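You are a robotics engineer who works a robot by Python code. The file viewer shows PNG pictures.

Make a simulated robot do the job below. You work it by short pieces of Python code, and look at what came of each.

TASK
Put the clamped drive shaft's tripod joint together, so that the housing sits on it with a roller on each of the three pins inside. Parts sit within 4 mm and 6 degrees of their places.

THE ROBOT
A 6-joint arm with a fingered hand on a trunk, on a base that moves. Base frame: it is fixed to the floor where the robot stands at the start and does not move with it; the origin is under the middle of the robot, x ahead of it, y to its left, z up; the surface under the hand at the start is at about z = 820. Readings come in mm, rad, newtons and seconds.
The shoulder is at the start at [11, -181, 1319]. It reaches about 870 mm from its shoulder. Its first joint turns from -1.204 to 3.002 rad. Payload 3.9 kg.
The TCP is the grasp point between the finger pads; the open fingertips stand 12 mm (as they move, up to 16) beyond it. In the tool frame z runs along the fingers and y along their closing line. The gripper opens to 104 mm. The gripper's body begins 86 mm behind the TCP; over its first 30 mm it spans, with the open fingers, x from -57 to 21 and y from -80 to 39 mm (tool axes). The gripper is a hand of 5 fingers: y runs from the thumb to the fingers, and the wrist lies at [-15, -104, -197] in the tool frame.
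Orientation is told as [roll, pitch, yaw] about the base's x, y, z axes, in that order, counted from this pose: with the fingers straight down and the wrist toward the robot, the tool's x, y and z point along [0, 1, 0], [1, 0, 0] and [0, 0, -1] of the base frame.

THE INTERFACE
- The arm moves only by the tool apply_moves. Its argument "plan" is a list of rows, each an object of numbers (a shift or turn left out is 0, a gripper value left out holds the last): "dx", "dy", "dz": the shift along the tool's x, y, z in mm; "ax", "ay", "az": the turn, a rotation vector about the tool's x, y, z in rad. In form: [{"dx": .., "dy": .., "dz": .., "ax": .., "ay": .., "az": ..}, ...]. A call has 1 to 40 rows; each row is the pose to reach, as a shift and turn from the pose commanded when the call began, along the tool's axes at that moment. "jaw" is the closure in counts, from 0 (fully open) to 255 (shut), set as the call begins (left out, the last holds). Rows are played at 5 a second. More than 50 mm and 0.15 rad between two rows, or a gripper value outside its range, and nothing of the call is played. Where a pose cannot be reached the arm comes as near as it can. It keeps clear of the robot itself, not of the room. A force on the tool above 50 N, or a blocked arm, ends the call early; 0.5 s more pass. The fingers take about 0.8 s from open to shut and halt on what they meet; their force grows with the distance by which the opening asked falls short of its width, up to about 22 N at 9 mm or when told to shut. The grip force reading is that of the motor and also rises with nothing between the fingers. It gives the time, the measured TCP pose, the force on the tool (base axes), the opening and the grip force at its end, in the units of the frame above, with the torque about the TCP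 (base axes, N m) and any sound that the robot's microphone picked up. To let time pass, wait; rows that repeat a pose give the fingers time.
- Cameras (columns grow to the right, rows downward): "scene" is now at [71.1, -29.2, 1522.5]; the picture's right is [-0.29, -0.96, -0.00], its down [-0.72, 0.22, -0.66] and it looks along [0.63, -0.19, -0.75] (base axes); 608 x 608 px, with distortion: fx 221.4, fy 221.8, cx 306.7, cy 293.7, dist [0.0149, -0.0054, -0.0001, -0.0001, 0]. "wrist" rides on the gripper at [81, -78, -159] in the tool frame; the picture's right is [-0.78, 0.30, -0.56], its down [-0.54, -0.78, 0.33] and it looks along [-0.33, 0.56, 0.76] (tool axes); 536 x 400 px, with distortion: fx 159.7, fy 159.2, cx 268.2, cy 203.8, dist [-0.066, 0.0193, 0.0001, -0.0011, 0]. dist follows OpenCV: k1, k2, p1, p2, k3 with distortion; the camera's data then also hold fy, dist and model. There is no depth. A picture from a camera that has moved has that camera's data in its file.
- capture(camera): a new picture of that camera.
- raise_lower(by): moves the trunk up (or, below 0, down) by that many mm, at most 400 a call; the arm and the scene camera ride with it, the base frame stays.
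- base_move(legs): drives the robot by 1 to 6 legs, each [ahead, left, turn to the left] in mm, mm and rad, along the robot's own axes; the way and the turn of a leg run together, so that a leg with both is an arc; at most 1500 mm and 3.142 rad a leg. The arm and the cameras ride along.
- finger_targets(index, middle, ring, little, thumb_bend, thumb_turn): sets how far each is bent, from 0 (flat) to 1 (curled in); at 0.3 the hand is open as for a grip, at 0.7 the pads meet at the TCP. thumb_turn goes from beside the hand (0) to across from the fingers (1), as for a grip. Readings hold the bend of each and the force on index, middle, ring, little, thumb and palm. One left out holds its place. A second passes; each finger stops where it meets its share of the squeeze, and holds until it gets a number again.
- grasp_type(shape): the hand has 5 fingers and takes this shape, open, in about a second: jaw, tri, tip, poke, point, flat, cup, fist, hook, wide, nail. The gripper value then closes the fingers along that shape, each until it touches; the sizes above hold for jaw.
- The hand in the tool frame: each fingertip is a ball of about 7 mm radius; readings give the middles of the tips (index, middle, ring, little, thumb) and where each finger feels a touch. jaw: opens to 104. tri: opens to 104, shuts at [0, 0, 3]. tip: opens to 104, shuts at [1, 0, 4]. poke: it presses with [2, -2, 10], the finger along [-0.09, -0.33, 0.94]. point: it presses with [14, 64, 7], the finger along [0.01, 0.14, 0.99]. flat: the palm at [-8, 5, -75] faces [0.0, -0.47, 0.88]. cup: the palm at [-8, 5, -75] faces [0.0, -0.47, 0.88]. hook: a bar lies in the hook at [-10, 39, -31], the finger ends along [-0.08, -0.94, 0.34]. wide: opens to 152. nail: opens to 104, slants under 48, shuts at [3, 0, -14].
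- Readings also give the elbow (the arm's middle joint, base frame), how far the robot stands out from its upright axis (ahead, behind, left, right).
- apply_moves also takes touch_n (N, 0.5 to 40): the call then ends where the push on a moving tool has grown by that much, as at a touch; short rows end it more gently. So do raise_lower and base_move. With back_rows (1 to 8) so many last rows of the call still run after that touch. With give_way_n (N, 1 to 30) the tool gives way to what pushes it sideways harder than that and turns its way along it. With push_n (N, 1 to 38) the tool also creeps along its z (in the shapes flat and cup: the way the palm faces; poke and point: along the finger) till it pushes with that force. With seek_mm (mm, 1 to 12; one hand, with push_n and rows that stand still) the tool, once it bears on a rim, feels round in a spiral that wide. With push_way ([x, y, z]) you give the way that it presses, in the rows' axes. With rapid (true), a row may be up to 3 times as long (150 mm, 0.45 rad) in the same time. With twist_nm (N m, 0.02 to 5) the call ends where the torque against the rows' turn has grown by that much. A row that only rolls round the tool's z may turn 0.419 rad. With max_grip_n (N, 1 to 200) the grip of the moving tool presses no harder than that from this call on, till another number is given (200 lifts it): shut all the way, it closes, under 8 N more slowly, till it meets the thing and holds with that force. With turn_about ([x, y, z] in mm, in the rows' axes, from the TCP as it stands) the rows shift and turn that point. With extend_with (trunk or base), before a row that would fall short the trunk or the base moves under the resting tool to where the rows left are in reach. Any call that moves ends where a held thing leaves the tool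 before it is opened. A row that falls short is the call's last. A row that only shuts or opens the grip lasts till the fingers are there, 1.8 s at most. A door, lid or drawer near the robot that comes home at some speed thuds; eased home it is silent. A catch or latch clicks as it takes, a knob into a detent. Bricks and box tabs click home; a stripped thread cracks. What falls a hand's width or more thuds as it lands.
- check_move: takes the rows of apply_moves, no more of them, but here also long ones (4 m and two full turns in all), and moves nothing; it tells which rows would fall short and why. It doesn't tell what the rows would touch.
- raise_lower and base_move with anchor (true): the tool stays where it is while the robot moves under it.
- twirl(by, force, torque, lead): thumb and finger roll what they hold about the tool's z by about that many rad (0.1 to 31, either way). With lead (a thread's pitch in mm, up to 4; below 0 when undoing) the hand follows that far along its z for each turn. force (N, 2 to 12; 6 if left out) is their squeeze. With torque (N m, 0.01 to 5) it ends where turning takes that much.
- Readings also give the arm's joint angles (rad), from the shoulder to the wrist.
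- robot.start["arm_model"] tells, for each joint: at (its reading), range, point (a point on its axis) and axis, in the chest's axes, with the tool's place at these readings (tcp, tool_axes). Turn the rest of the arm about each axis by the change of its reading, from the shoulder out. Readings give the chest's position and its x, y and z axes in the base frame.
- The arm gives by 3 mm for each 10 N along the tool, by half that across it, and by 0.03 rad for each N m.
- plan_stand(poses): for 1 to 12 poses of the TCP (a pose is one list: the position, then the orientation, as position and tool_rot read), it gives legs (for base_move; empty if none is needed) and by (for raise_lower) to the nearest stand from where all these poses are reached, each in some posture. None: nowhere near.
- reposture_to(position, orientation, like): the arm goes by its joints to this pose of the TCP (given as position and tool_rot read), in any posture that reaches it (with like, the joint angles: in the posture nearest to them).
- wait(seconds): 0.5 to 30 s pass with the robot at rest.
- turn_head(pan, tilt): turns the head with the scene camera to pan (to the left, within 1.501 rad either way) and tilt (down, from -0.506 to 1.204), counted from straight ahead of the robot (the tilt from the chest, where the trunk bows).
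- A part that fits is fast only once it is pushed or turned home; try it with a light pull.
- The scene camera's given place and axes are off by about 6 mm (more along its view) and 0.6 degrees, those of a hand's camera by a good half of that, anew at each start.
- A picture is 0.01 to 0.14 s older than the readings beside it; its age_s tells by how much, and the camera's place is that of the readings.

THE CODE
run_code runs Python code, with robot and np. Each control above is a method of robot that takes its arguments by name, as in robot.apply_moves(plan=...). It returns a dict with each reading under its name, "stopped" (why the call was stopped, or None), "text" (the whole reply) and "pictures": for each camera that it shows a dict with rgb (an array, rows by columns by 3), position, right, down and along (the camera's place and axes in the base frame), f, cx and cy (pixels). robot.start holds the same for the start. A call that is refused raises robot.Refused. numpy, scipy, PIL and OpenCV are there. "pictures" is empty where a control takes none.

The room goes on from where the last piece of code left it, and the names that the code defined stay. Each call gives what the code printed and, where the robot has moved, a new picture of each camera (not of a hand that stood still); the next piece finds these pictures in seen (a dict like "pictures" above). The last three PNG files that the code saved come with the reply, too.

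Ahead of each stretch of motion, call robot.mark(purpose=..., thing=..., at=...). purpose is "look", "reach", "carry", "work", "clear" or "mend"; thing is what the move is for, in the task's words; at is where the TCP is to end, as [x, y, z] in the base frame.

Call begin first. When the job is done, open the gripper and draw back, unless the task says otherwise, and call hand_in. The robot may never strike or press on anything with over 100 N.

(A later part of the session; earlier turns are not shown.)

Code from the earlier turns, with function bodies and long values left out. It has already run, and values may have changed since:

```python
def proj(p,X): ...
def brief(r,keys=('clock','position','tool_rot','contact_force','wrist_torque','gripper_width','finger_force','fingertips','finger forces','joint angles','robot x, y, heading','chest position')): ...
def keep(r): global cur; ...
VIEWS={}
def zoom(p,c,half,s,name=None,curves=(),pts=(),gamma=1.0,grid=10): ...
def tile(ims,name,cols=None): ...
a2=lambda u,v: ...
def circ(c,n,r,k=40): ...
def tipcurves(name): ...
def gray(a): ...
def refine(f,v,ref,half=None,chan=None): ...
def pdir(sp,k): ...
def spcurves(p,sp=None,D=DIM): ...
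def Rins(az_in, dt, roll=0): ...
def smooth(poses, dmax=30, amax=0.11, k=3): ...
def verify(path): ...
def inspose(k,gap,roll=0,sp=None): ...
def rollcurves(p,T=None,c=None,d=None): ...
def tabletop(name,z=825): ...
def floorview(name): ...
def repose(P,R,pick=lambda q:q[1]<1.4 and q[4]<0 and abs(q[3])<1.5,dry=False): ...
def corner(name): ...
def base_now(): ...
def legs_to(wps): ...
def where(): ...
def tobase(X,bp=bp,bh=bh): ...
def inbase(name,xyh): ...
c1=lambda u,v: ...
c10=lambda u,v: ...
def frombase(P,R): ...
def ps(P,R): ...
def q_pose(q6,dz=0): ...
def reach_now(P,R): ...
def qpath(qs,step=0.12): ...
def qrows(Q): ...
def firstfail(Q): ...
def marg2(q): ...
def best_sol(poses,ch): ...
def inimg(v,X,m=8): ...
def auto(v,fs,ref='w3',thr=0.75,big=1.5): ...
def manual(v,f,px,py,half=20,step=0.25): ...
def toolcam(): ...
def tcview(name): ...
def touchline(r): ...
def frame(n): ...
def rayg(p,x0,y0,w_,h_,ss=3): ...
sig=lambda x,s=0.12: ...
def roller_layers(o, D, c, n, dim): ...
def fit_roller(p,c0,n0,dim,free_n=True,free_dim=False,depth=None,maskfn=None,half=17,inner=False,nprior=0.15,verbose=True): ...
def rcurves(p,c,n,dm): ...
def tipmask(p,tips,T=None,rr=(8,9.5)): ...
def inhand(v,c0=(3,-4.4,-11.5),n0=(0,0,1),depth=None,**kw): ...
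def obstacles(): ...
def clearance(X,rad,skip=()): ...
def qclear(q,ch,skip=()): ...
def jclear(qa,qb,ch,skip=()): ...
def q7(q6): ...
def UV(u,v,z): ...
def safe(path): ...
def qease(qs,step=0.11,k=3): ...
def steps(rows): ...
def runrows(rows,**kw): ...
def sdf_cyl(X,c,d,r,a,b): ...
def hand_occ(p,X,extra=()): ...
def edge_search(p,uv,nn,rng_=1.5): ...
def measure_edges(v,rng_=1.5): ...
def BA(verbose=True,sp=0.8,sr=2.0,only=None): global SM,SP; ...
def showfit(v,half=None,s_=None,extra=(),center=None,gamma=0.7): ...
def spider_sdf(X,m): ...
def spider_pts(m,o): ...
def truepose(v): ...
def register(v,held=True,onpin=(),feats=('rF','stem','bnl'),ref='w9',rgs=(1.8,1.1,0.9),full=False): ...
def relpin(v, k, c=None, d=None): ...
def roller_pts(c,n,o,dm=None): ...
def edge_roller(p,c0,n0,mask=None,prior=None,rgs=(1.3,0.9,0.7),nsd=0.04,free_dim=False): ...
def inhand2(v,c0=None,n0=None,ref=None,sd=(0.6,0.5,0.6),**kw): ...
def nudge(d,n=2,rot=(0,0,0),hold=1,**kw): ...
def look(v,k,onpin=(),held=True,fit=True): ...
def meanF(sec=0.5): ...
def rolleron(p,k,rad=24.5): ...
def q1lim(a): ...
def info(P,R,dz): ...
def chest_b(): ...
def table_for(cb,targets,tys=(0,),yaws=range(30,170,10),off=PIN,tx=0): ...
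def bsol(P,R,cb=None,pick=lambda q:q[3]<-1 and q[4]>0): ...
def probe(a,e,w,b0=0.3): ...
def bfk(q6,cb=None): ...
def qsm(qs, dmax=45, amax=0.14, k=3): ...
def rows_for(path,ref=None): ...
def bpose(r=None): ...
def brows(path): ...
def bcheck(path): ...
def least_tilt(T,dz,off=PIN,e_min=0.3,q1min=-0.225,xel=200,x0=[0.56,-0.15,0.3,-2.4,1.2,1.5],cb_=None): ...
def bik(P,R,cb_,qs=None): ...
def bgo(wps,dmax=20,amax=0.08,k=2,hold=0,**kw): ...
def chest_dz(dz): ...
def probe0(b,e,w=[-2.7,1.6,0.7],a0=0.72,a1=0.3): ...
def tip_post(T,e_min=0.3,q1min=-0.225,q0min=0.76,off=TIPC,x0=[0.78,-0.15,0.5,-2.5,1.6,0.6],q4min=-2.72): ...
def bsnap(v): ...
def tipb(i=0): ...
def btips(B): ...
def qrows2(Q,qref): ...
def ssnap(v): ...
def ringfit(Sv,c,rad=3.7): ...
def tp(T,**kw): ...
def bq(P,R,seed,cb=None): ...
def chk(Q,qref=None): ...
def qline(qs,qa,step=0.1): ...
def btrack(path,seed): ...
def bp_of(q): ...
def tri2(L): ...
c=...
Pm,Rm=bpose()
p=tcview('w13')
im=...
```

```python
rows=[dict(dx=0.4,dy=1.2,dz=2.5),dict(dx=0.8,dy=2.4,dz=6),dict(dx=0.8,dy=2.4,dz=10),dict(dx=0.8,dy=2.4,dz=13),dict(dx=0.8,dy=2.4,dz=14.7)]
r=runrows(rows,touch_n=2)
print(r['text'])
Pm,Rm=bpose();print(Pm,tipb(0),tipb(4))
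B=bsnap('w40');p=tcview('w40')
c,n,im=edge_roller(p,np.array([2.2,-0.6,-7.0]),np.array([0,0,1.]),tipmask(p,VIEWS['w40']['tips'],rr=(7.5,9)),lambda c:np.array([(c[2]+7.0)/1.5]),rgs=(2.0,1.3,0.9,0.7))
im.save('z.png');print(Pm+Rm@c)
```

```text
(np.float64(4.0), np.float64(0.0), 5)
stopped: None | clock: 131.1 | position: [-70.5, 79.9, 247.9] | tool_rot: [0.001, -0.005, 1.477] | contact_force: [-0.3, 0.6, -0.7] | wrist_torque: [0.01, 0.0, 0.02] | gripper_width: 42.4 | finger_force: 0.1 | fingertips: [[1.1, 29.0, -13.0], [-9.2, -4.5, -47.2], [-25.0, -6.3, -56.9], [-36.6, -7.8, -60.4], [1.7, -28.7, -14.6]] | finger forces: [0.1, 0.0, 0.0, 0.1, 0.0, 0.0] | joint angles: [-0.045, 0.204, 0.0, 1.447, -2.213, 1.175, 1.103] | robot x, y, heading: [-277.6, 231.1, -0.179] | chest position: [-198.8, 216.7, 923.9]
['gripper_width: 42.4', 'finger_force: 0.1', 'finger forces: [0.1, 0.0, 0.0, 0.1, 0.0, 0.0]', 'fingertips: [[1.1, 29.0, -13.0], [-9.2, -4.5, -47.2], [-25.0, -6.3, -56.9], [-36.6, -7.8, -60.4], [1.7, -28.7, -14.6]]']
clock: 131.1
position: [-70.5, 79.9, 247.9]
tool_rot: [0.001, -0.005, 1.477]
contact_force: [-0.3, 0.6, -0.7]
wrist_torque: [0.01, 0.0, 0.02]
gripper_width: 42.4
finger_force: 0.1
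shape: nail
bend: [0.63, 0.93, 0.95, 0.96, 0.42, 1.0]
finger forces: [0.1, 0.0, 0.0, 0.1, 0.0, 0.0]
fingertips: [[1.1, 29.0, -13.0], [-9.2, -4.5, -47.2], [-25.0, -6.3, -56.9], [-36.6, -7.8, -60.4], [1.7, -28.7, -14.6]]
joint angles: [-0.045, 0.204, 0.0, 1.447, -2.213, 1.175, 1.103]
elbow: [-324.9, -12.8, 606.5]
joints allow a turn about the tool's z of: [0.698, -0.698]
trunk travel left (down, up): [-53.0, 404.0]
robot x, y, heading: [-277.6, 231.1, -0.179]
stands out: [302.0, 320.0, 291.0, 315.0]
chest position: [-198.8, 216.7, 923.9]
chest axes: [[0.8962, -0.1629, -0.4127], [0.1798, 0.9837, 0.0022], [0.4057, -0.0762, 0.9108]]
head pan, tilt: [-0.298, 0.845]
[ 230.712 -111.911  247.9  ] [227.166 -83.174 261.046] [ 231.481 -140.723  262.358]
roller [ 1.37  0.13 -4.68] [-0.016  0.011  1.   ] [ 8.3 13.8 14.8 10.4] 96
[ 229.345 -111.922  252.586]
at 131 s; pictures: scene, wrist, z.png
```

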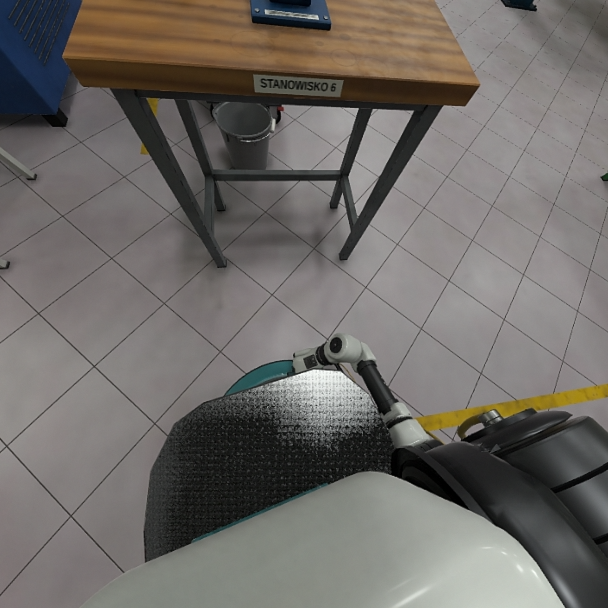

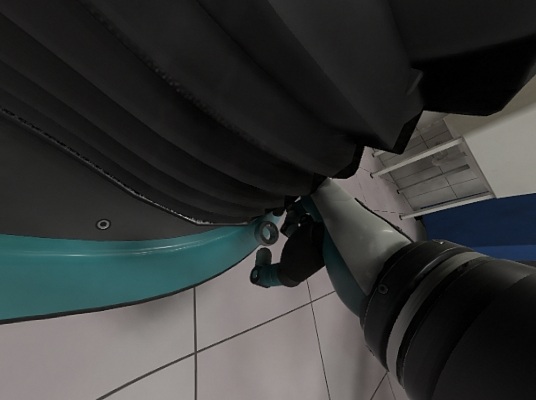

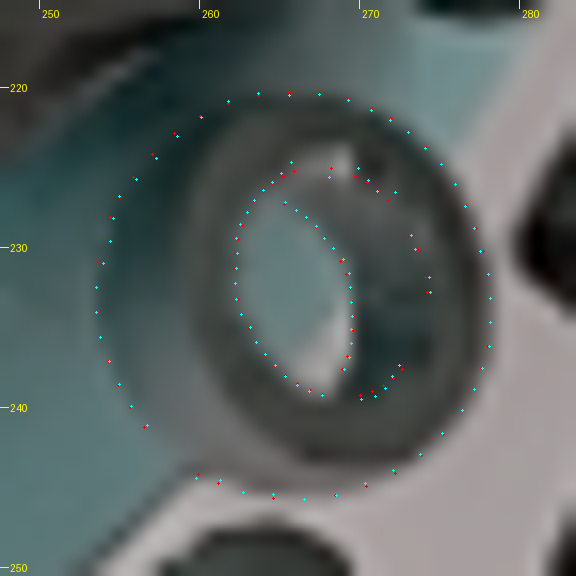

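```python
r=keep(robot.apply_moves(plan=[{}]*3,push_n=1.5))
print(r['stopped']);print(r['text'])
Pm,Rm=bpose();print(Pm,tipb(0),tipb(4))
```

```text
None
clock: 131.8
position: [-69.2, 80.1, 246.7]
tool_rot: [0.001, -0.005, 1.477]
contact_force: [0.1, -0.5, 0.4]
mean force: [0.13, 0.19, -0.34]
wrist_torque: [-0.01, 0.01, -0.03]
gripper_width: 42.4
finger_force: 0.1
shape: nail
bend: [0.63, 0.93, 0.95, 0.96, 0.42, 1.0]
finger forces: [0.0, 0.0, 0.1, 0.0, 0.0, 0.0]
fingertips: [[1.1, 29.0, -13.0], [-9.2, -4.5, -47.2], [-25.0, -6.3, -56.9], [-36.6, -7.8, -60.4], [1.7, -28.7, -14.6]]
joint angles: [-0.045, 0.204, 0.0, 1.44, -2.211, 1.171, 1.098]
elbow: [-324.9, -12.8, 606.5]
joints allow a turn about the tool's z of: [0.698, -0.698]
trunk travel left (down, up): [-53.0, 404.0]
robot x, y, heading: [-277.6, 231.1, -0.179]
stands out: [302.0, 320.0, 291.0, 315.0]
chest position: [-198.8, 216.7, 923.9]
chest axes: [[0.8962, -0.1629, -0.4128], [0.1798, 0.9837, 0.0022], [0.4057, -0.0762, 0.9108]]
head pan, tilt: [-0.298, 0.845]
[ 231.955 -111.483  246.7  ] [228.41  -82.745 259.846] [ 232.724 -140.294  261.158]
at 132 s; pictures: scene, wrist
```

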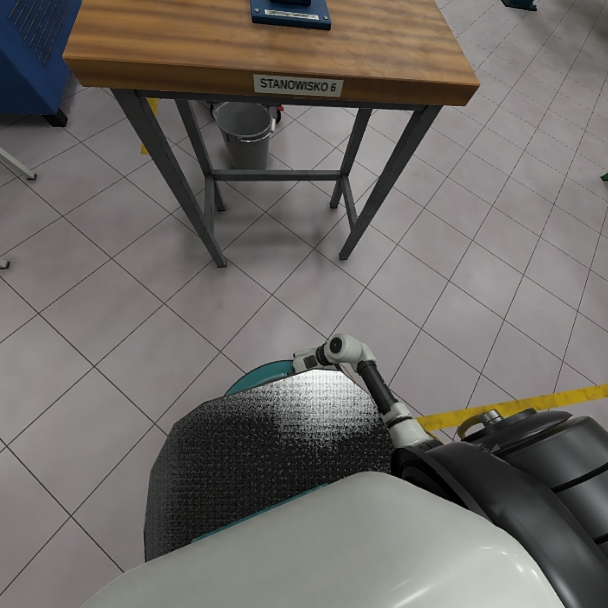

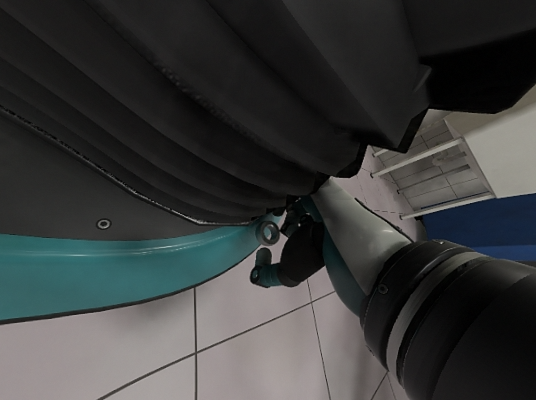

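```python
B=bsnap('w41');p=tcview('w41');Pm,Rm=bpose()
for sd in (0.5,3):
    c,n,im=edge_roller(p,np.array([2.2,-0.3,-6.3]),np.array([0,0,1.]),tipmask(p,VIEWS['w41']['tips'],rr=(7.5,9)),lambda c:np.array([(c[2]+6.3)/sd]),rgs=(1.5,1.0,0.7),nsd=0.01)
    print(Pm+Rm@c)
p=tcview('w13')
c13,n13,im=edge_roller(p,np.array([2.2,-1.5,-11.4]),np.array([0,0,1.]),tipmask(p,VIEWS['w13']['tips'],rr=(7.5,9)),lambda c:np.array([(c[2]+11.4)/3]),rgs=(1.5,1.0,0.7),nsd=0.01)
for dz in (0,1,2,3,4):
    print(dz,robot.check_move(plan=[dict(dz=float(dz)),dict(dz=float(dz),dx=8)])['text'].split('\n')[0][:130])
```

```text
roller [ 0.7   0.26 -6.07] [-0.011  0.008  1.   ] [ 8.3 13.8 14.8 10.4] 91
[ 231.242 -111.312  252.774]
roller [ 0.43  0.5  -5.6 ] [-0.013  0.009  1.   ] [ 8.3 13.8 14.8 10.4] 91
[ 231.489 -111.051  252.302]
roller [ 0.79 -0.71 -9.17] [ 0.02  -0.017  1.   ] [ 8.3 13.8 14.8 10.4] 91
0 every row is in reach
1 would fall short: row 2 (row 2: the arm would meet the robot's body; short by 7.0 mm and 0.0 rad; no clear posture reaches the las
2 would fall short: row 2 (row 2: the arm would meet the robot's body; short by 8.0 mm and 0.0 rad; no clear posture reaches the las
3 would fall short: row 2 (row 2: the arm would meet the robot's body; short by 8.0 mm and 0.0 rad; no clear posture reaches the las
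4 would fall short: row 1, 2 (row 1: the arm would meet the robot's body; short by 4.0 mm and 0.0 rad; no clear posture reaches the
at 132 s; pictures: scene, wrist
```

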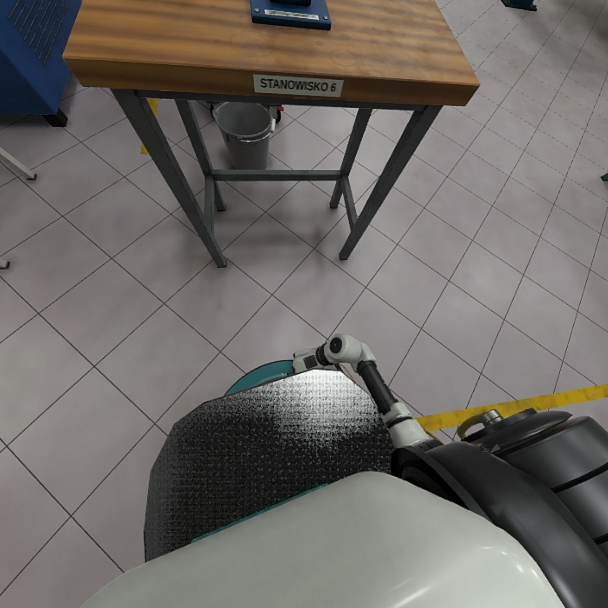

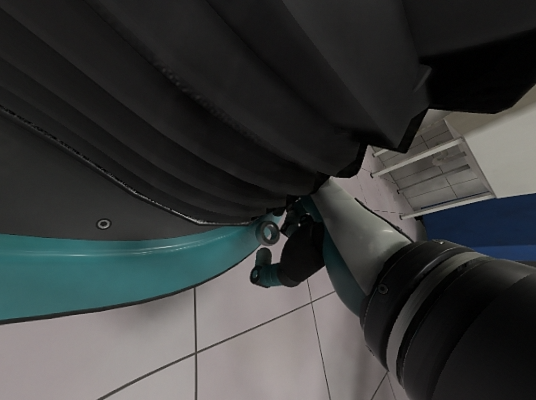

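```python
r=runrows([dict(dx=-0.2,dz=-4),dict(dx=-0.5,dz=-10),dict(dx=-0.5,dz=-13)])
print(bpose()[0])
r=keep(robot.grasp_type(shape='tip'));print(r['stopped']);print(r['text'])
Pm,Rm=bpose();print(Pm,tipb(0),tipb(4))
B=bsnap('w42');p=tcview('w42')
c,n,im=edge_roller(p,np.array([1.2,0.3,7.0]),np.array([0,0,1.]),tipmask(p,VIEWS['w42']['tips'],rr=(7.5,9)),lambda c:np.array([(c[2]-7.0)/1.0]),rgs=(1.5,1.0,0.7),nsd=0.01)
im.save('z.png');print(Pm+Rm@c)
for rows in ([dict(dz=0.)]*2,[dict(dz=-1.),dict(dz=-2.),dict(dz=-3.),dict(dz=-6.),dict(dz=-10.)],[dict(dz=-6.),dict(dz=-12.)],[dict(dx=4.),dict(dx=8.)]):
    print(rows,robot.check_move(plan=rows)['text'].split('\n')[0][:130])
```

```text
(np.float64(6.0), np.float64(0.0), 3)
stopped: None | clock: 132.9 | position: [-70.5, 78.9, 260.0] | tool_rot: [0.001, -0.005, 1.477] | contact_force: [0.1, 0.5, 0.3] | wrist_torque: [0.0, -0.01, 0.01] | gripper_width: 42.4 | finger_force: 0.0 | fingertips: [[1.1, 29.0, -13.0], [-9.2, -4.5, -47.2], [-25.0, -6.3, -56.9], [-36.6, -7.8, -60.4], [1.7, -28.7, -14.6]] | finger forces: [0.0, 0.0, 0.0, 0.1, 0.0, 0.1] | joint angles: [-0.063, 0.215, 0.0, 1.499, -2.215, 1.194, 1.136] | robot x, y, heading: [-277.6, 231.1, -0.179] | chest position: [-198.9, 216.7, 923.9]
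['gripper_width: 42.4', 'finger_force: 0.0', 'finger forces: [0.0, 0.0, 0.0, 0.1, 0.0, 0.1]', 'fingertips: [[1.1, 29.0, -13.0], [-9.2, -4.5, -47.2], [-25.0, -6.3, -56.9], [-36.6, -7.8, -60.4], [1.7, -28.7, -14.6]]']
[ 230.89  -112.895  260.   ]
None
clock: 133.8
position: [-68.6, 79.3, 258.5]
tool_rot: [0.001, -0.005, 1.477]
contact_force: [0.1, 0.7, 0.3]
wrist_torque: [-0.01, 0.0, 0.03]
gripper_width: 89.5
finger_force: 0.1
shape: tip
bend: [0.32, 0.93, 0.95, 0.96, 0.36, 0.98]
finger forces: [0.0, 0.1, 0.1, 0.0, 0.0, 0.0]
fingertips: [[0.1, 58.0, 1.6], [-9.2, -4.5, -47.2], [-25.0, -6.3, -56.9], [-36.6, -7.8, -60.4], [1.0, -58.1, 1.8]]
joint angles: [-0.059, 0.213, 0.0, 1.496, -2.217, 1.194, 1.136]
elbow: [-331.4, -14.8, 609.1]
trunk travel left (down, up): [-53.0, 404.0]
robot x, y, heading: [-277.6, 231.1, -0.179]
stands out: [303.0, 320.0, 291.0, 314.0]
chest position: [-198.8, 216.7, 923.9]
chest axes: [[0.8962, -0.1628, -0.4127], [0.1798, 0.9837, 0.0022], [0.4057, -0.0762, 0.9108]]
head pan, tilt: [-0.298, 0.845]
[ 232.688 -112.163  258.5  ] [227.65  -54.375 257.19 ] [ 236.633 -170.128  256.411]
roller [ 1.95 -0.15  6.22] [-0.016  0.002  1.   ] [ 8.3 13.8 14.8 10.4] 97
[ 230.747 -112.443  252.278]
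[{'dz': 0.0}, {'dz': 0.0}] every row is in reach
[{'dz': -1.0}, {'dz': -2.0}, {'dz': -3.0}, {'dz': -6.0}, {'dz': -10.0}] every row is in reach
[{'dz': -6.0}, {'dz': -12.0}] every row is in reach
[{'dx': 4.0}, {'dx': 8.0}] every row is in reach
at 138 s; pictures: scene, wrist, z.png
```

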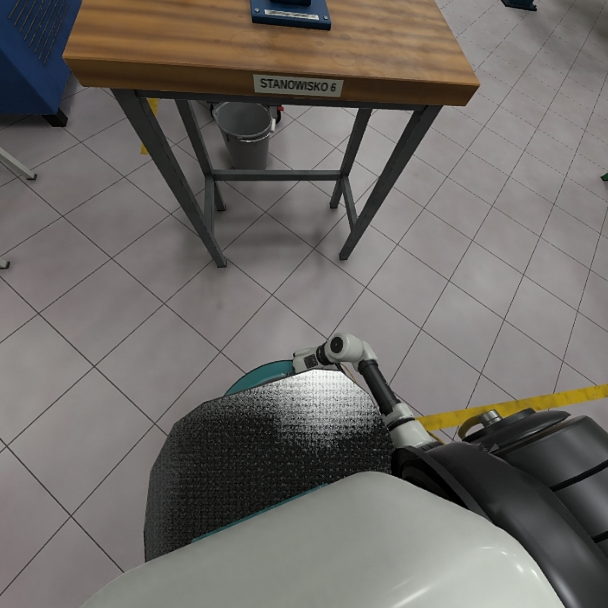

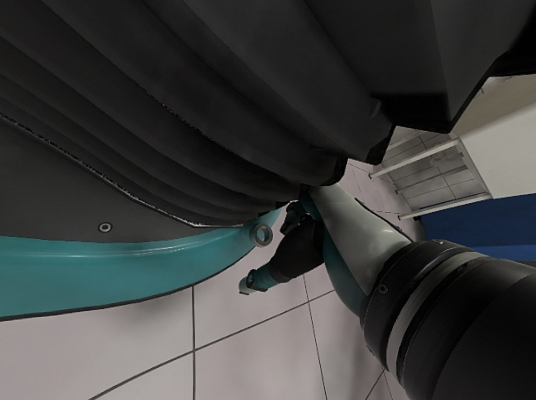

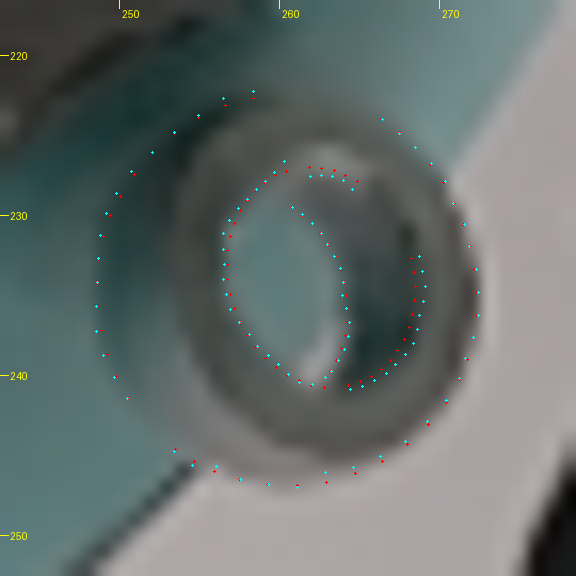

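```python
r=keep(robot.apply_moves(plan=[dict(dx=0.6)]*4,jaw=156,max_grip_n=5));print(r['stopped']);print(r['text'])
Pm,Rm=bpose();print(Pm,tipb(0),tipb(4))
B=bsnap('w43');p=tcview('w43')
c,n,im=edge_roller(p,np.array([1.2,0.,6.4]),np.array([0,0,1.]),tipmask(p,VIEWS['w43']['tips'],rr=(7.5,9)),lambda c:np.array([(c[2]-6.4)/1.0]),rgs=(1.5,1.0,0.7),nsd=0.01)
tile([im,zoom(p,proj(p,c)[0],36,8,gamma=0.7)],'z.png');print(Pm+Rm@c)
```

```text
None
clock: 142.8
position: [-69.5, 80.6, 258.6]
tool_rot: [0.0, -0.009, 1.477]
contact_force: [-0.4, -0.5, 3.9]
mean force: [-0.48, -1.19, 5.01]
wrist_torque: [0.06, -0.01, -0.01]
gripper_width: 37.7
finger_force: 0.2
shape: tip
bend: [0.55, 0.93, 0.95, 0.96, 0.55, 1.0]
finger forces: [0.0, 0.0, 0.0, 0.0, 0.1, 0.0]
fingertips: [[0.1, 26.3, 4.3], [-9.2, -4.5, -47.2], [-25.7, -8.0, -55.1], [-36.6, -8.0, -61.9], [0.3, -26.9, 2.8]]
touch: [[2.4, 28.3, 11.8], -, -, -, -]
joint angles: [-0.065, 0.215, 0.0, 1.501, -2.213, 1.197, 1.136]
elbow: [-331.5, -13.7, 609.3]
joints allow a turn about the tool's z of: [0.698, -0.698]
trunk travel left (down, up): [-53.0, 404.0]
robot x, y, heading: [-277.6, 231.1, -0.179]
stands out: [302.0, 320.0, 291.0, 315.0]
chest position: [-198.9, 216.7, 923.9]
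chest axes: [[0.8962, -0.1629, -0.4127], [0.1798, 0.9837, 0.0022], [0.4056, -0.0762, 0.9109]]
head pan, tilt: [-0.298, 0.845]
[ 231.571 -111.044  258.6  ] [229.23  -84.81  254.537] [ 233.559 -137.846  255.558]
roller [ 1.34 -0.97  6.48] [-0.016  0.004  1.   ] [ 8.3 13.8 14.8 10.4] 99
[ 230.31  -112.063  252.109]
at 143 s; pictures: scene, wrist, z.png
```

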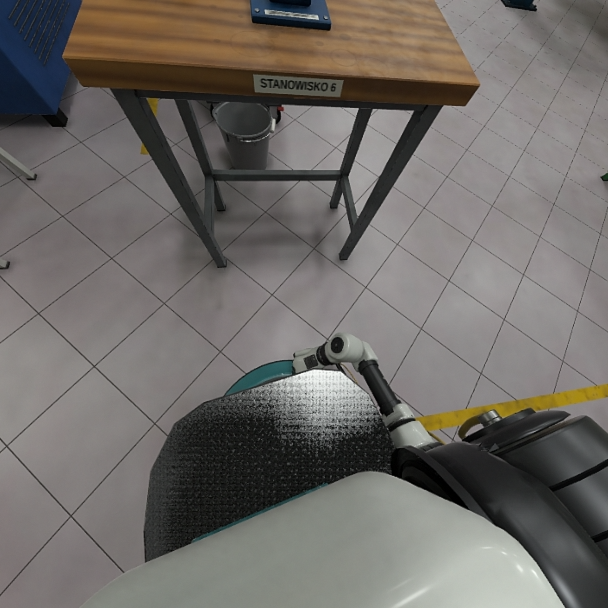

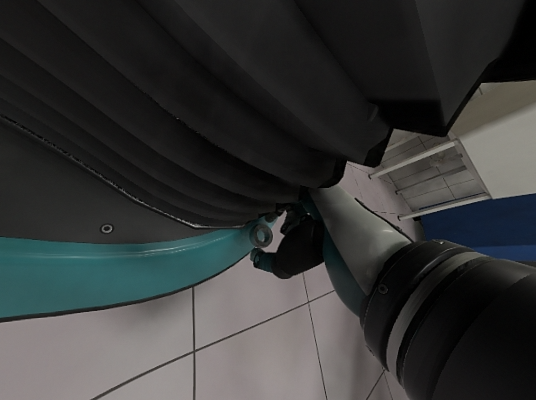

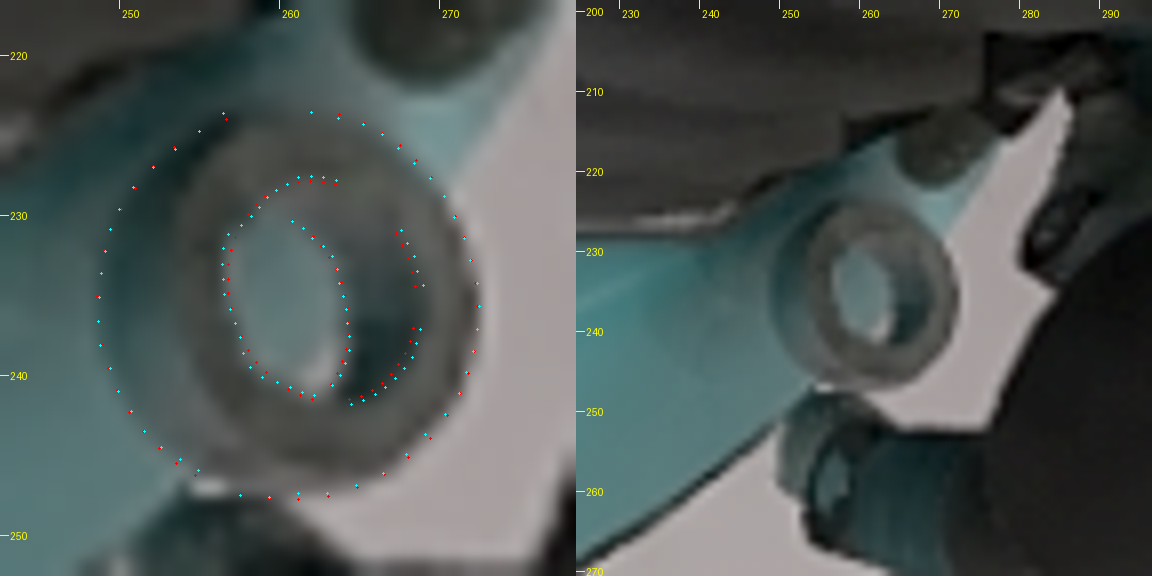

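```python
rows=[dict(ax=-0.015,dz=-0.1)]+[dict(ax=-0.025,dz=-0.15)]*6
print(robot.check_move(plan=rows)['text'].split('\n')[0])
r=keep(robot.apply_moves(plan=rows,jaw=255,max_grip_n=5));print(r['stopped']);print(r['text'])
Pm,Rm=bpose();print(Pm,tipb(0),tipb(4))
B=bsnap('w44');p=tcview('w44')
c,n,im=edge_roller(p,np.array([1.2,-1.,6.4]),np.array([0,0,1.]),tipmask(p,VIEWS['w44']['tips'],rr=(7.5,9)),lambda c:np.array([(c[2]-6.4)/1.0]),rgs=(2.0,1.0,0.7),nsd=0.03)
tile([im,zoom(p,proj(p,c)[0],36,8,gamma=0.7)],'z.png');print(Pm+Rm@c)
```

```text
every row is in reach
None
clock: 144.7
position: [-70.2, 79.5, 261.5]
tool_rot: [0.004, -0.022, 1.482]
contact_force: [-0.2, -2.2, 6.0]
mean force: [-0.58, -1.76, 5.99]
wrist_torque: [-0.19, 0.04, -0.01]
gripper_width: 20.4
finger_force: 4.8
shape: tip
bend: [0.62, 0.98, 1.0, 1.0, 0.6, 1.0]
finger forces: [4.2, 0.0, 0.0, 0.0, 0.1, 0.0]
fingertips: [[0.2, 15.9, 4.6], [-9.1, -2.6, -54.8], [-25.1, -6.8, -62.3], [-36.5, -6.6, -67.5], [0.1, -22.9, 4.2]]
touch: [[1.2, 11.0, 4.5], -, -, -, [2.8, -23.3, 9.5]]
joint angles: [-0.059, 0.222, 0.0, 1.492, -2.19, 1.204, 1.126]
elbow: [-329.6, -16.5, 607.6]
joints allow a turn about the tool's z of: [0.698, -0.698]
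trunk travel left (down, up): [-53.0, 404.0]
robot x, y, heading: [-277.6, 231.1, -0.179]
stands out: [303.0, 320.0, 291.0, 318.0]
chest position: [-198.9, 216.7, 923.9]
chest axes: [[0.8962, -0.1629, -0.4127], [0.1798, 0.9837, 0.0022], [0.4056, -0.0762, 0.9109]]
head pan, tilt: [-0.298, 0.845]
[ 231.078 -112.251  261.5  ] [229.419 -96.338 257.252] [ 233.016 -134.971  256.798]
roller [ 2.38 -2.4   6.8 ] [-0.027 -0.01   1.   ] [ 8.3 13.8 14.8 10.4] 83
[ 228.885 -114.713  254.655]
at 145 s; pictures: scene, wrist, z.png
```

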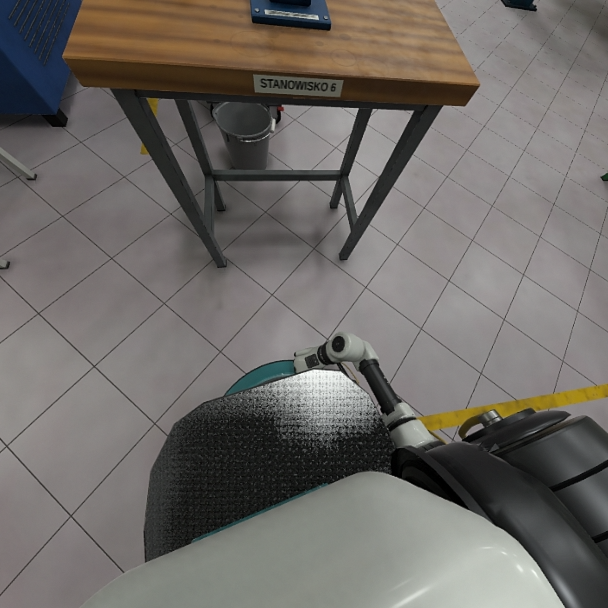

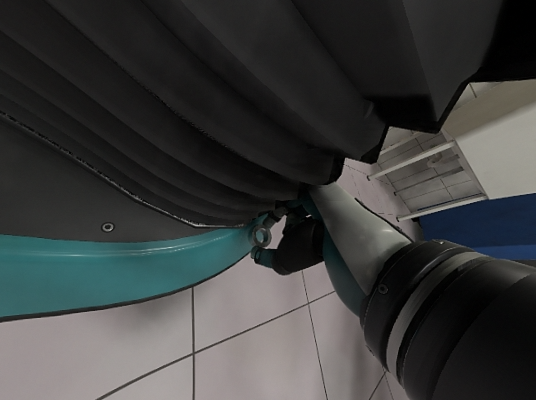

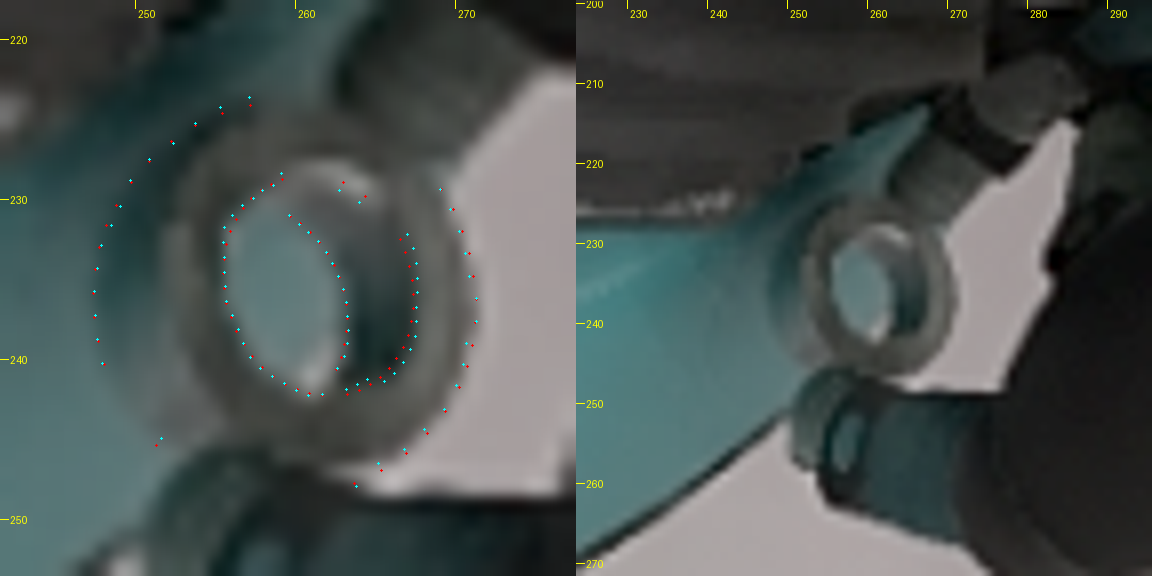

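```python
r=runrows([dict(dz=-1.5),dict(dz=-3.5),dict(dz=-5.5),dict(dz=-6.5),dict(dz=-6.5),dict(dz=-6.5)]);print(r['text'])
def tipcheck(v,c0=(1.5,-3,6.6)):
    Pm,Rm=bpose();bsnap(v);p=tcview(v)
    c,n,im=edge_roller(p,np.array(c0),np.array([0,0,1.]),tipmask(p,VIEWS[v]['tips'],rr=(7.5,9)),lambda c:np.array([(c[2]-c0[2])/1.0]),rgs=(2.0,1.0,0.7),nsd=0.04)
    tile([im,zoom(p,proj(p,c)[0],36,8,gamma=0.7)],'z.png');print(Pm,Pm+Rm@c);return c,n
tipcheck('w45')
```

```text
(np.float64(2.0), np.float64(0.0), 6)
stopped: None | clock: 146.1 | position: [-70.0, 79.1, 265.3] | tool_rot: [0.004, -0.027, 1.479] | contact_force: [0.1, 0.2, 1.7] | wrist_torque: [0.02, 0.02, -0.02] | gripper_width: 21.6 | finger_force: 3.1 | fingertips: [[0.6, 13.9, 2.3], [-7.9, -3.8, -54.2], [-25.2, -5.9, -61.5], [-36.7, -7.4, -66.9], [-0.2, -19.8, 2.5]] | finger forces: [2.2, 0.1, 0.0, 0.0, 2.1, 0.0] | joint angles: [-0.065, 0.227, 0.0, 1.51, -2.185, 1.213, 1.136] | robot x, y, heading: [-277.6, 231.1, -0.179] | chest position: [-198.9, 216.7, 923.9]
['mean force: [0.05, 0.05, 1.74]', 'gripper_width: 21.6', 'finger_force: 3.1', 'finger forces: [2.2, 0.1, 0.0, 0.0, 2.1, 0.0]', 'fingertips: [[0.6, 13.9, 2.3], [-7.9, -3.8, -54.2], [-25.2, -5.9, -61.5], [-36.7, -7.4, -66.9], [-0.2, -19.8, 2.5]]', 'touch: [[1.8, 9.4, 7.2], -, -, -, [2.2, -15.1, 6.0]]']
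clock: 146.1
position: [-70.0, 79.1, 265.3]
tool_rot: [0.004, -0.027, 1.479]
contact_force: [0.1, 0.2, 1.7]
mean force: [0.05, 0.05, 1.74]
wrist_torque: [0.02, 0.02, -0.02]
gripper_width: 21.6
finger_force: 3.1
shape: tip
bend: [0.65, 0.97, 0.99, 1.0, 0.61, 1.0]
finger forces: [2.2, 0.1, 0.0, 0.0, 2.1, 0.0]
fingertips: [[0.6, 13.9, 2.3], [-7.9, -3.8, -54.2], [-25.2, -5.9, -61.5], [-36.7, -7.4, -66.9], [-0.2, -19.8, 2.5]]
touch: [[1.8, 9.4, 7.2], -, -, -, [2.2, -15.1, 6.0]]
joint angles: [-0.065, 0.227, 0.0, 1.51, -2.185, 1.213, 1.136]
elbow: [-335.6, -14.8, 610.1]
joints allow a turn about the tool's z of: [0.698, -0.698]
trunk travel left (down, up): [-53.0, 404.0]
robot x, y, heading: [-277.6, 231.1, -0.179]
stands out: [304.0, 320.0, 291.0, 319.0]
chest position: [-198.9, 216.7, 923.9]
chest axes: [[0.8962, -0.1628, -0.4127], [0.1798, 0.9837, 0.0023], [0.4056, -0.0762, 0.9109]]
head pan, tilt: [-0.298, 0.845]
roller [ 2.17 -1.82  8.58] [0.048 0.124 0.991] [ 8.3 13.8 14.8 10.4] 48
[ 231.346 -112.609  265.3  ] [ 229.293 -114.387  256.679]
at 146 s; pictures: scene, wrist, z.png
```

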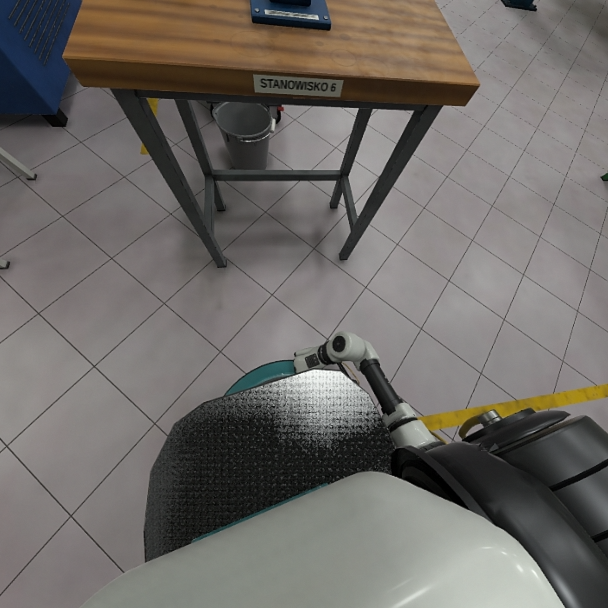

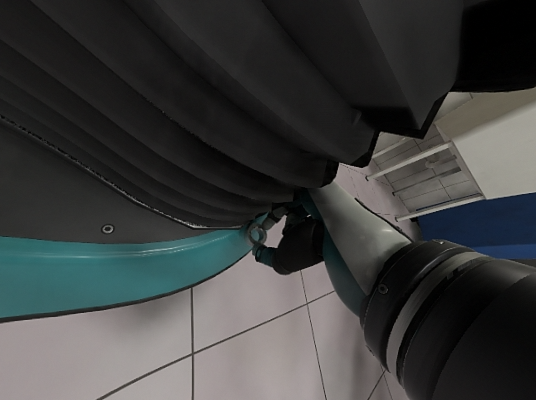

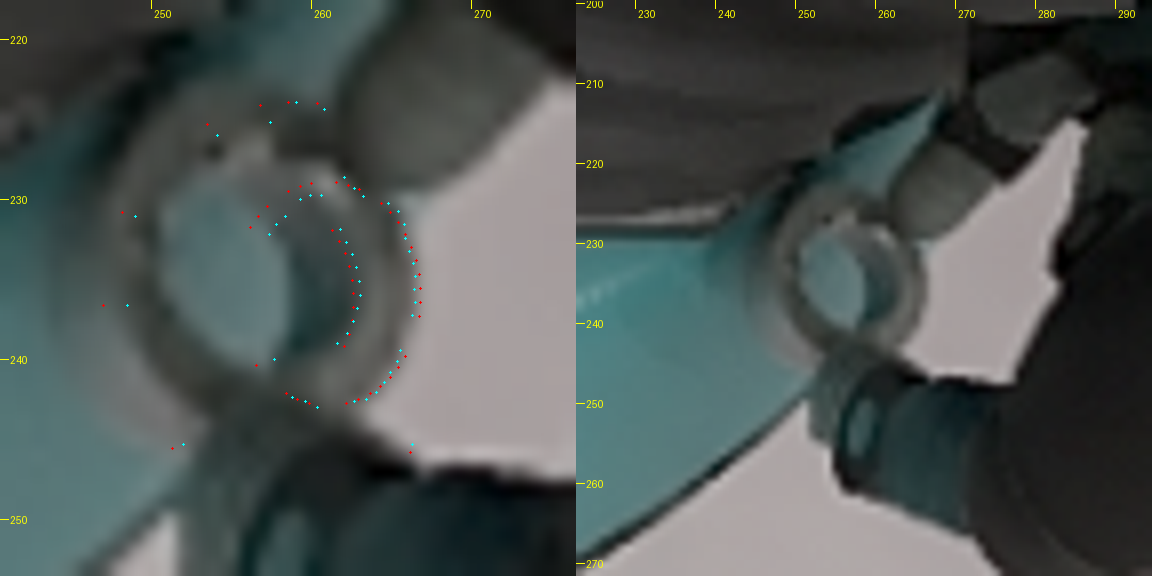

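```python
r=keep(robot.grasp_type(shape='nail'));brief(r)
r=keep(robot.wait(seconds=0.5))
def rollerTC(v,c0,sd=1.0,nsd=0.015,n0=None,rgs=(2.5,1.5,1.0,0.7)):
    Pm,Rm=bpose();bsnap(v);p=tcview(v)
    n0=Rm.T@np.array([0,0,-1.]) if n0 is None else n0
    c,n,im=edge_roller(p,np.array(c0,float),n0,tipmask(p,VIEWS[v]['tips'],rr=(7.5,9)),lambda c:np.array([(c[2]-c0[2])/sd]),rgs=rgs,nsd=nsd)
    tile([im,zoom(p,proj(p,c)[0],36,8,gamma=0.7)],'z.png');print('tcp',Pm.round(1),'roller',(Pm+Rm@c).round(1));return c,n
c,n=rollerTC('w46',(4.5,-2.5,12.8))
```

```text
stopped: None | clock: 147.0 | position: [-69.2, 78.6, 265.2] | tool_rot: [0.004, -0.027, 1.479] | contact_force: [0.2, 1.0, -0.2] | wrist_torque: [0.02, -0.02, 0.02] | gripper_width: 96.1 | finger_force: 0.0 | fingertips: [[0.7, 57.3, 3.1], [-7.7, -4.4, -47.4], [-24.7, -7.9, -56.6], [-36.9, -7.0, -64.9], [1.0, -58.5, 2.0]] | finger forces: [0.0, 0.1, 0.0, 0.0, 0.0, 0.1] | joint angles: [-0.065, 0.227, 0.0, 1.506, -2.185, 1.211, 1.134] | robot x, y, heading: [-277.6, 231.1, -0.179] | chest position: [-198.8, 216.7, 923.9]
roller [ 5.56 -0.83 12.69] [-0.019 -0.015  1.   ] [ 8.3 13.8 14.8 10.4] 84
tcp [ 232.3 -112.9  265.3] roller [ 226.8 -113.9  252.6]
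at 150 s; pictures: scene, wrist, z.png
```

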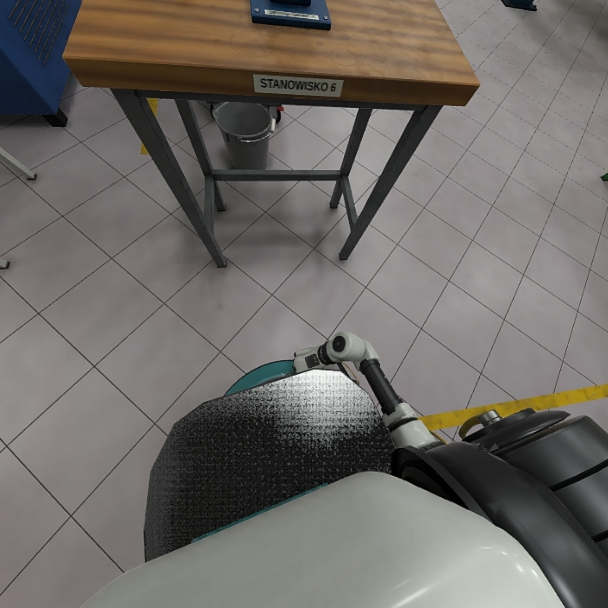

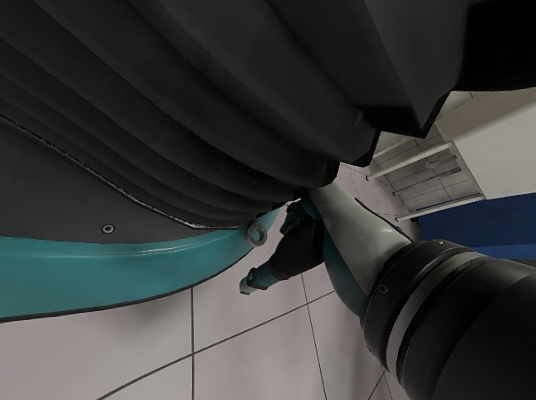

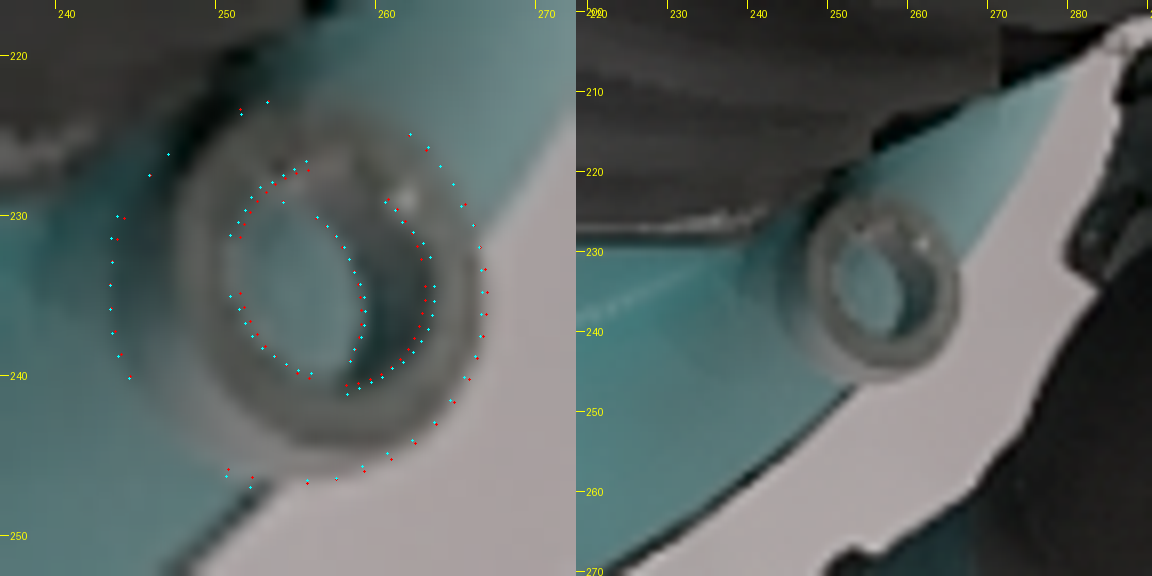

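```python
rows=[dict(dx=1.2,dy=0.1,ax=0.008),dict(dx=2.6,dy=0.2,ax=0.017),dict(dx=3.5,dy=0.3,ax=0.022),dict(dx=3.5,dy=0.3,ax=0.022)]
r=runrows(rows,jaw=116);print(cur['bend'],bpose()[0])
```

```text
(np.float64(1.4), np.float64(0.009), 4)
stopped: None | clock: 153.9 | position: [-72.0, 80.2, 265.1] | tool_rot: [0.001, -0.009, 1.481] | contact_force: [-0.4, 0.2, 0.2] | wrist_torque: [0.04, 0.0, 0.0] | gripper_width: 60.2 | finger_force: 4.2 | fingertips: [[-0.3, 35.0, -4.6], [-8.6, -3.3, -47.5], [-24.1, -7.1, -55.4], [-35.7, -8.2, -62.4], [0.1, -36.1, -4.6]] | finger forces: [0.1, 0.0, 0.0, 0.1, 0.0, 0.0] | joint angles: [-0.077, 0.223, 0.0, 1.525, -2.21, 1.204, 1.148] | robot x, y, heading: [-277.6, 231.1, -0.179] | chest position: [-198.8, 216.7, 923.9]
['gripper_width: 60.2', 'finger_force: 4.2', 'finger forces: [0.1, 0.0, 0.0, 0.1, 0.0, 0.0]', 'fingertips: [[-0.3, 35.0, -4.6], [-8.6, -3.3, -47.5], [-24.1, -7.1, -55.4], [-35.7, -8.2, -62.4], [0.1, -36.1, -4.6]]']
[0.52, 0.93, 0.95, 0.96, 0.39, 1.0] [ 229.182 -111.883  265.1  ]
at 154 s; pictures: scene, wrist
```

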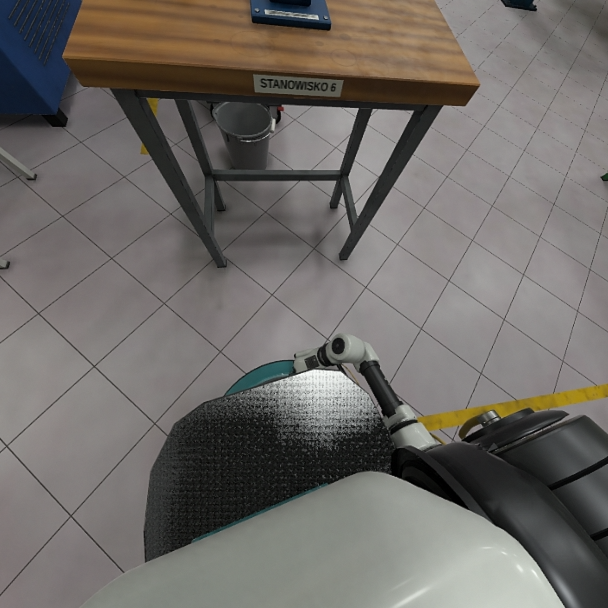

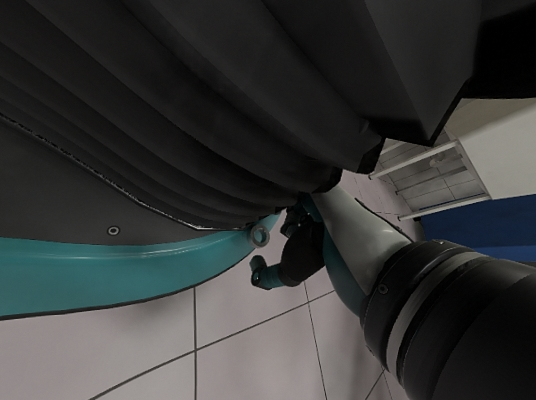

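```python
r=runrows([dict(dz=1.),dict(dz=4.),dict(dz=8.5),dict(dz=13.),dict(dz=16.),dict(dz=17.6)],jaw=146) if False else None
rows=[dict(dz=1.),dict(dz=4.),dict(dz=8.5),dict(dz=13.),dict(dz=16.),dict(dz=17.6)]
r=keep(robot.apply_moves(plan=rows,jaw=146,touch_n=3));brief(r);print('out of reach' in r['text'],bpose()[0])
c,n=rollerTC('w47',(2.0,-0.5,-5.3))
for dz in (0,1,2,3):
    print(dz,robot.check_move(plan=[dict(dz=float(dz)),dict(dz=float(dz),dx=-8)])['text'].split('\n')[0][:130])
```

```text
stopped: None | clock: 155.1 | position: [-72.4, 80.1, 257.3] | tool_rot: [0.0, -0.009, 1.481] | contact_force: [0.9, -0.3, -0.4] | wrist_torque: [-0.01, 0.02, 0.01] | gripper_width: 44.1 | finger_force: 0.1 | fingertips: [[1.6, 28.9, -13.9], [-8.9, -3.8, -46.2], [-24.6, -6.7, -55.6], [-35.9, -8.2, -61.9], [0.9, -30.2, -15.2]] | finger forces: [0.0, 0.2, 0.0, 0.0, 0.1, 0.0] | joint angles: [-0.066, 0.215, 0.0, 1.492, -2.211, 1.19, 1.126] | robot x, y, heading: [-277.6, 231.1, -0.179] | chest position: [-198.8, 216.7, 923.9]
True [ 228.806 -112.052  257.3  ]
roller [-0.79  2.41  1.98] [ 0.006 -0.011  1.   ] [ 8.3 13.8 14.8 10.4] 57
tcp [ 228.8 -112.1  257.3] roller [ 229.4 -109.6  255.3]
0 every row is in reach
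1 every row is in reach
2 every row is in reach
3 every row is in reach
at 155 s; pictures: scene, wrist, z.png
```

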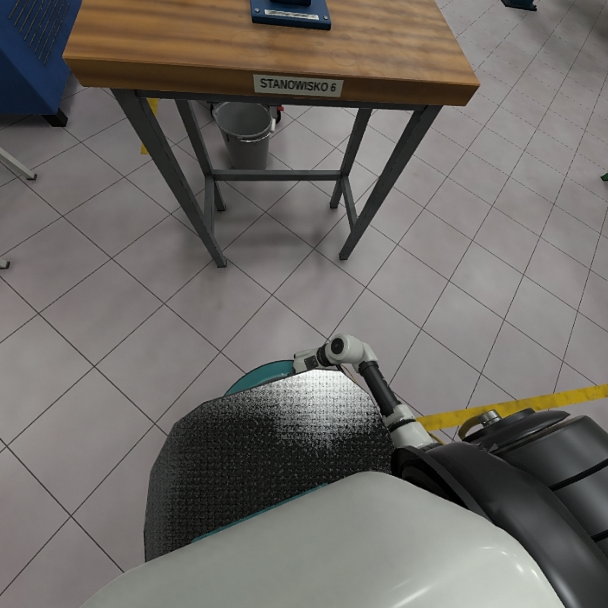

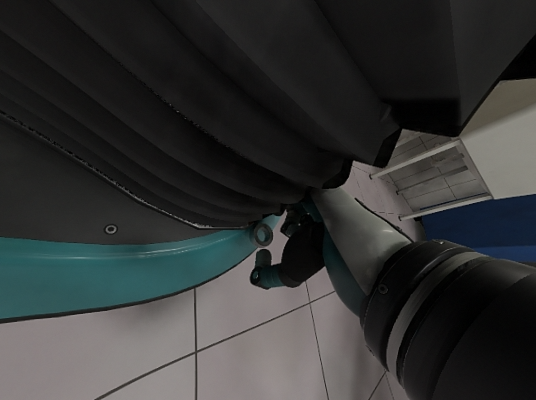

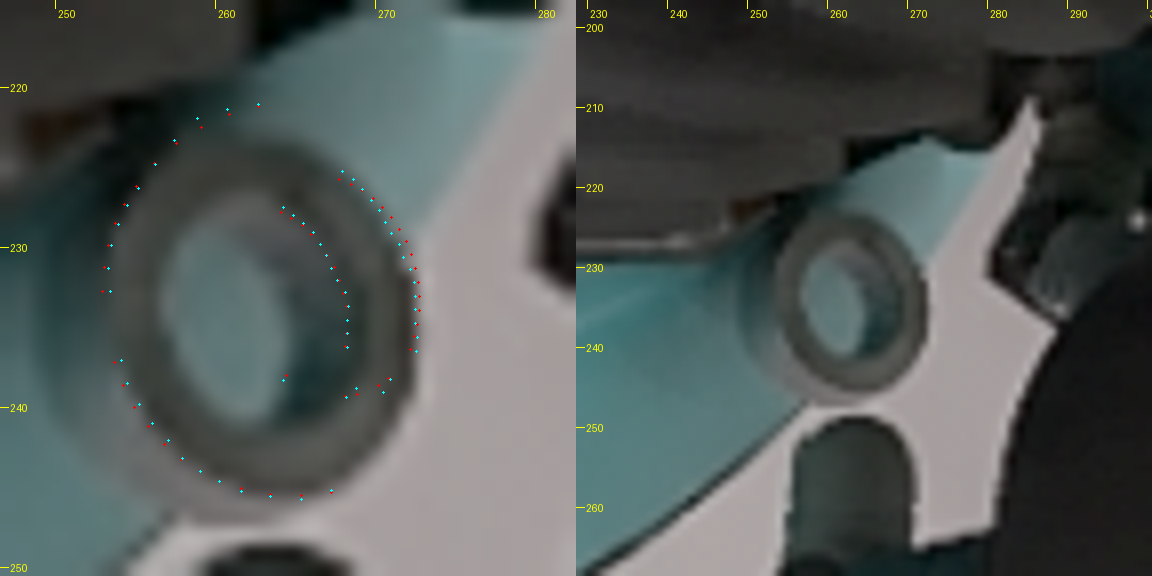

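```python
c,n=rollerTC('w47',(2.0,-0.5,5.0))
print(cur['bend'],cur['fingertips'])
```

```text
roller [ 2.44 -1.24  4.43] [-0.028  0.001  1.   ] [ 8.3 13.8 14.8 10.4] 86
tcp [ 228.8 -112.1  257.3] roller [ 226.5 -113.5  252.9]
[0.62, 0.93, 0.95, 0.96, 0.4, 1.0] [[1.6, 28.9, -13.9], [-8.9, -3.8, -46.2], [-24.6, -6.7, -55.6], [-35.9, -8.2, -61.9], [0.9, -30.2, -15.2]]
at 155 s; pictures: z.png
```

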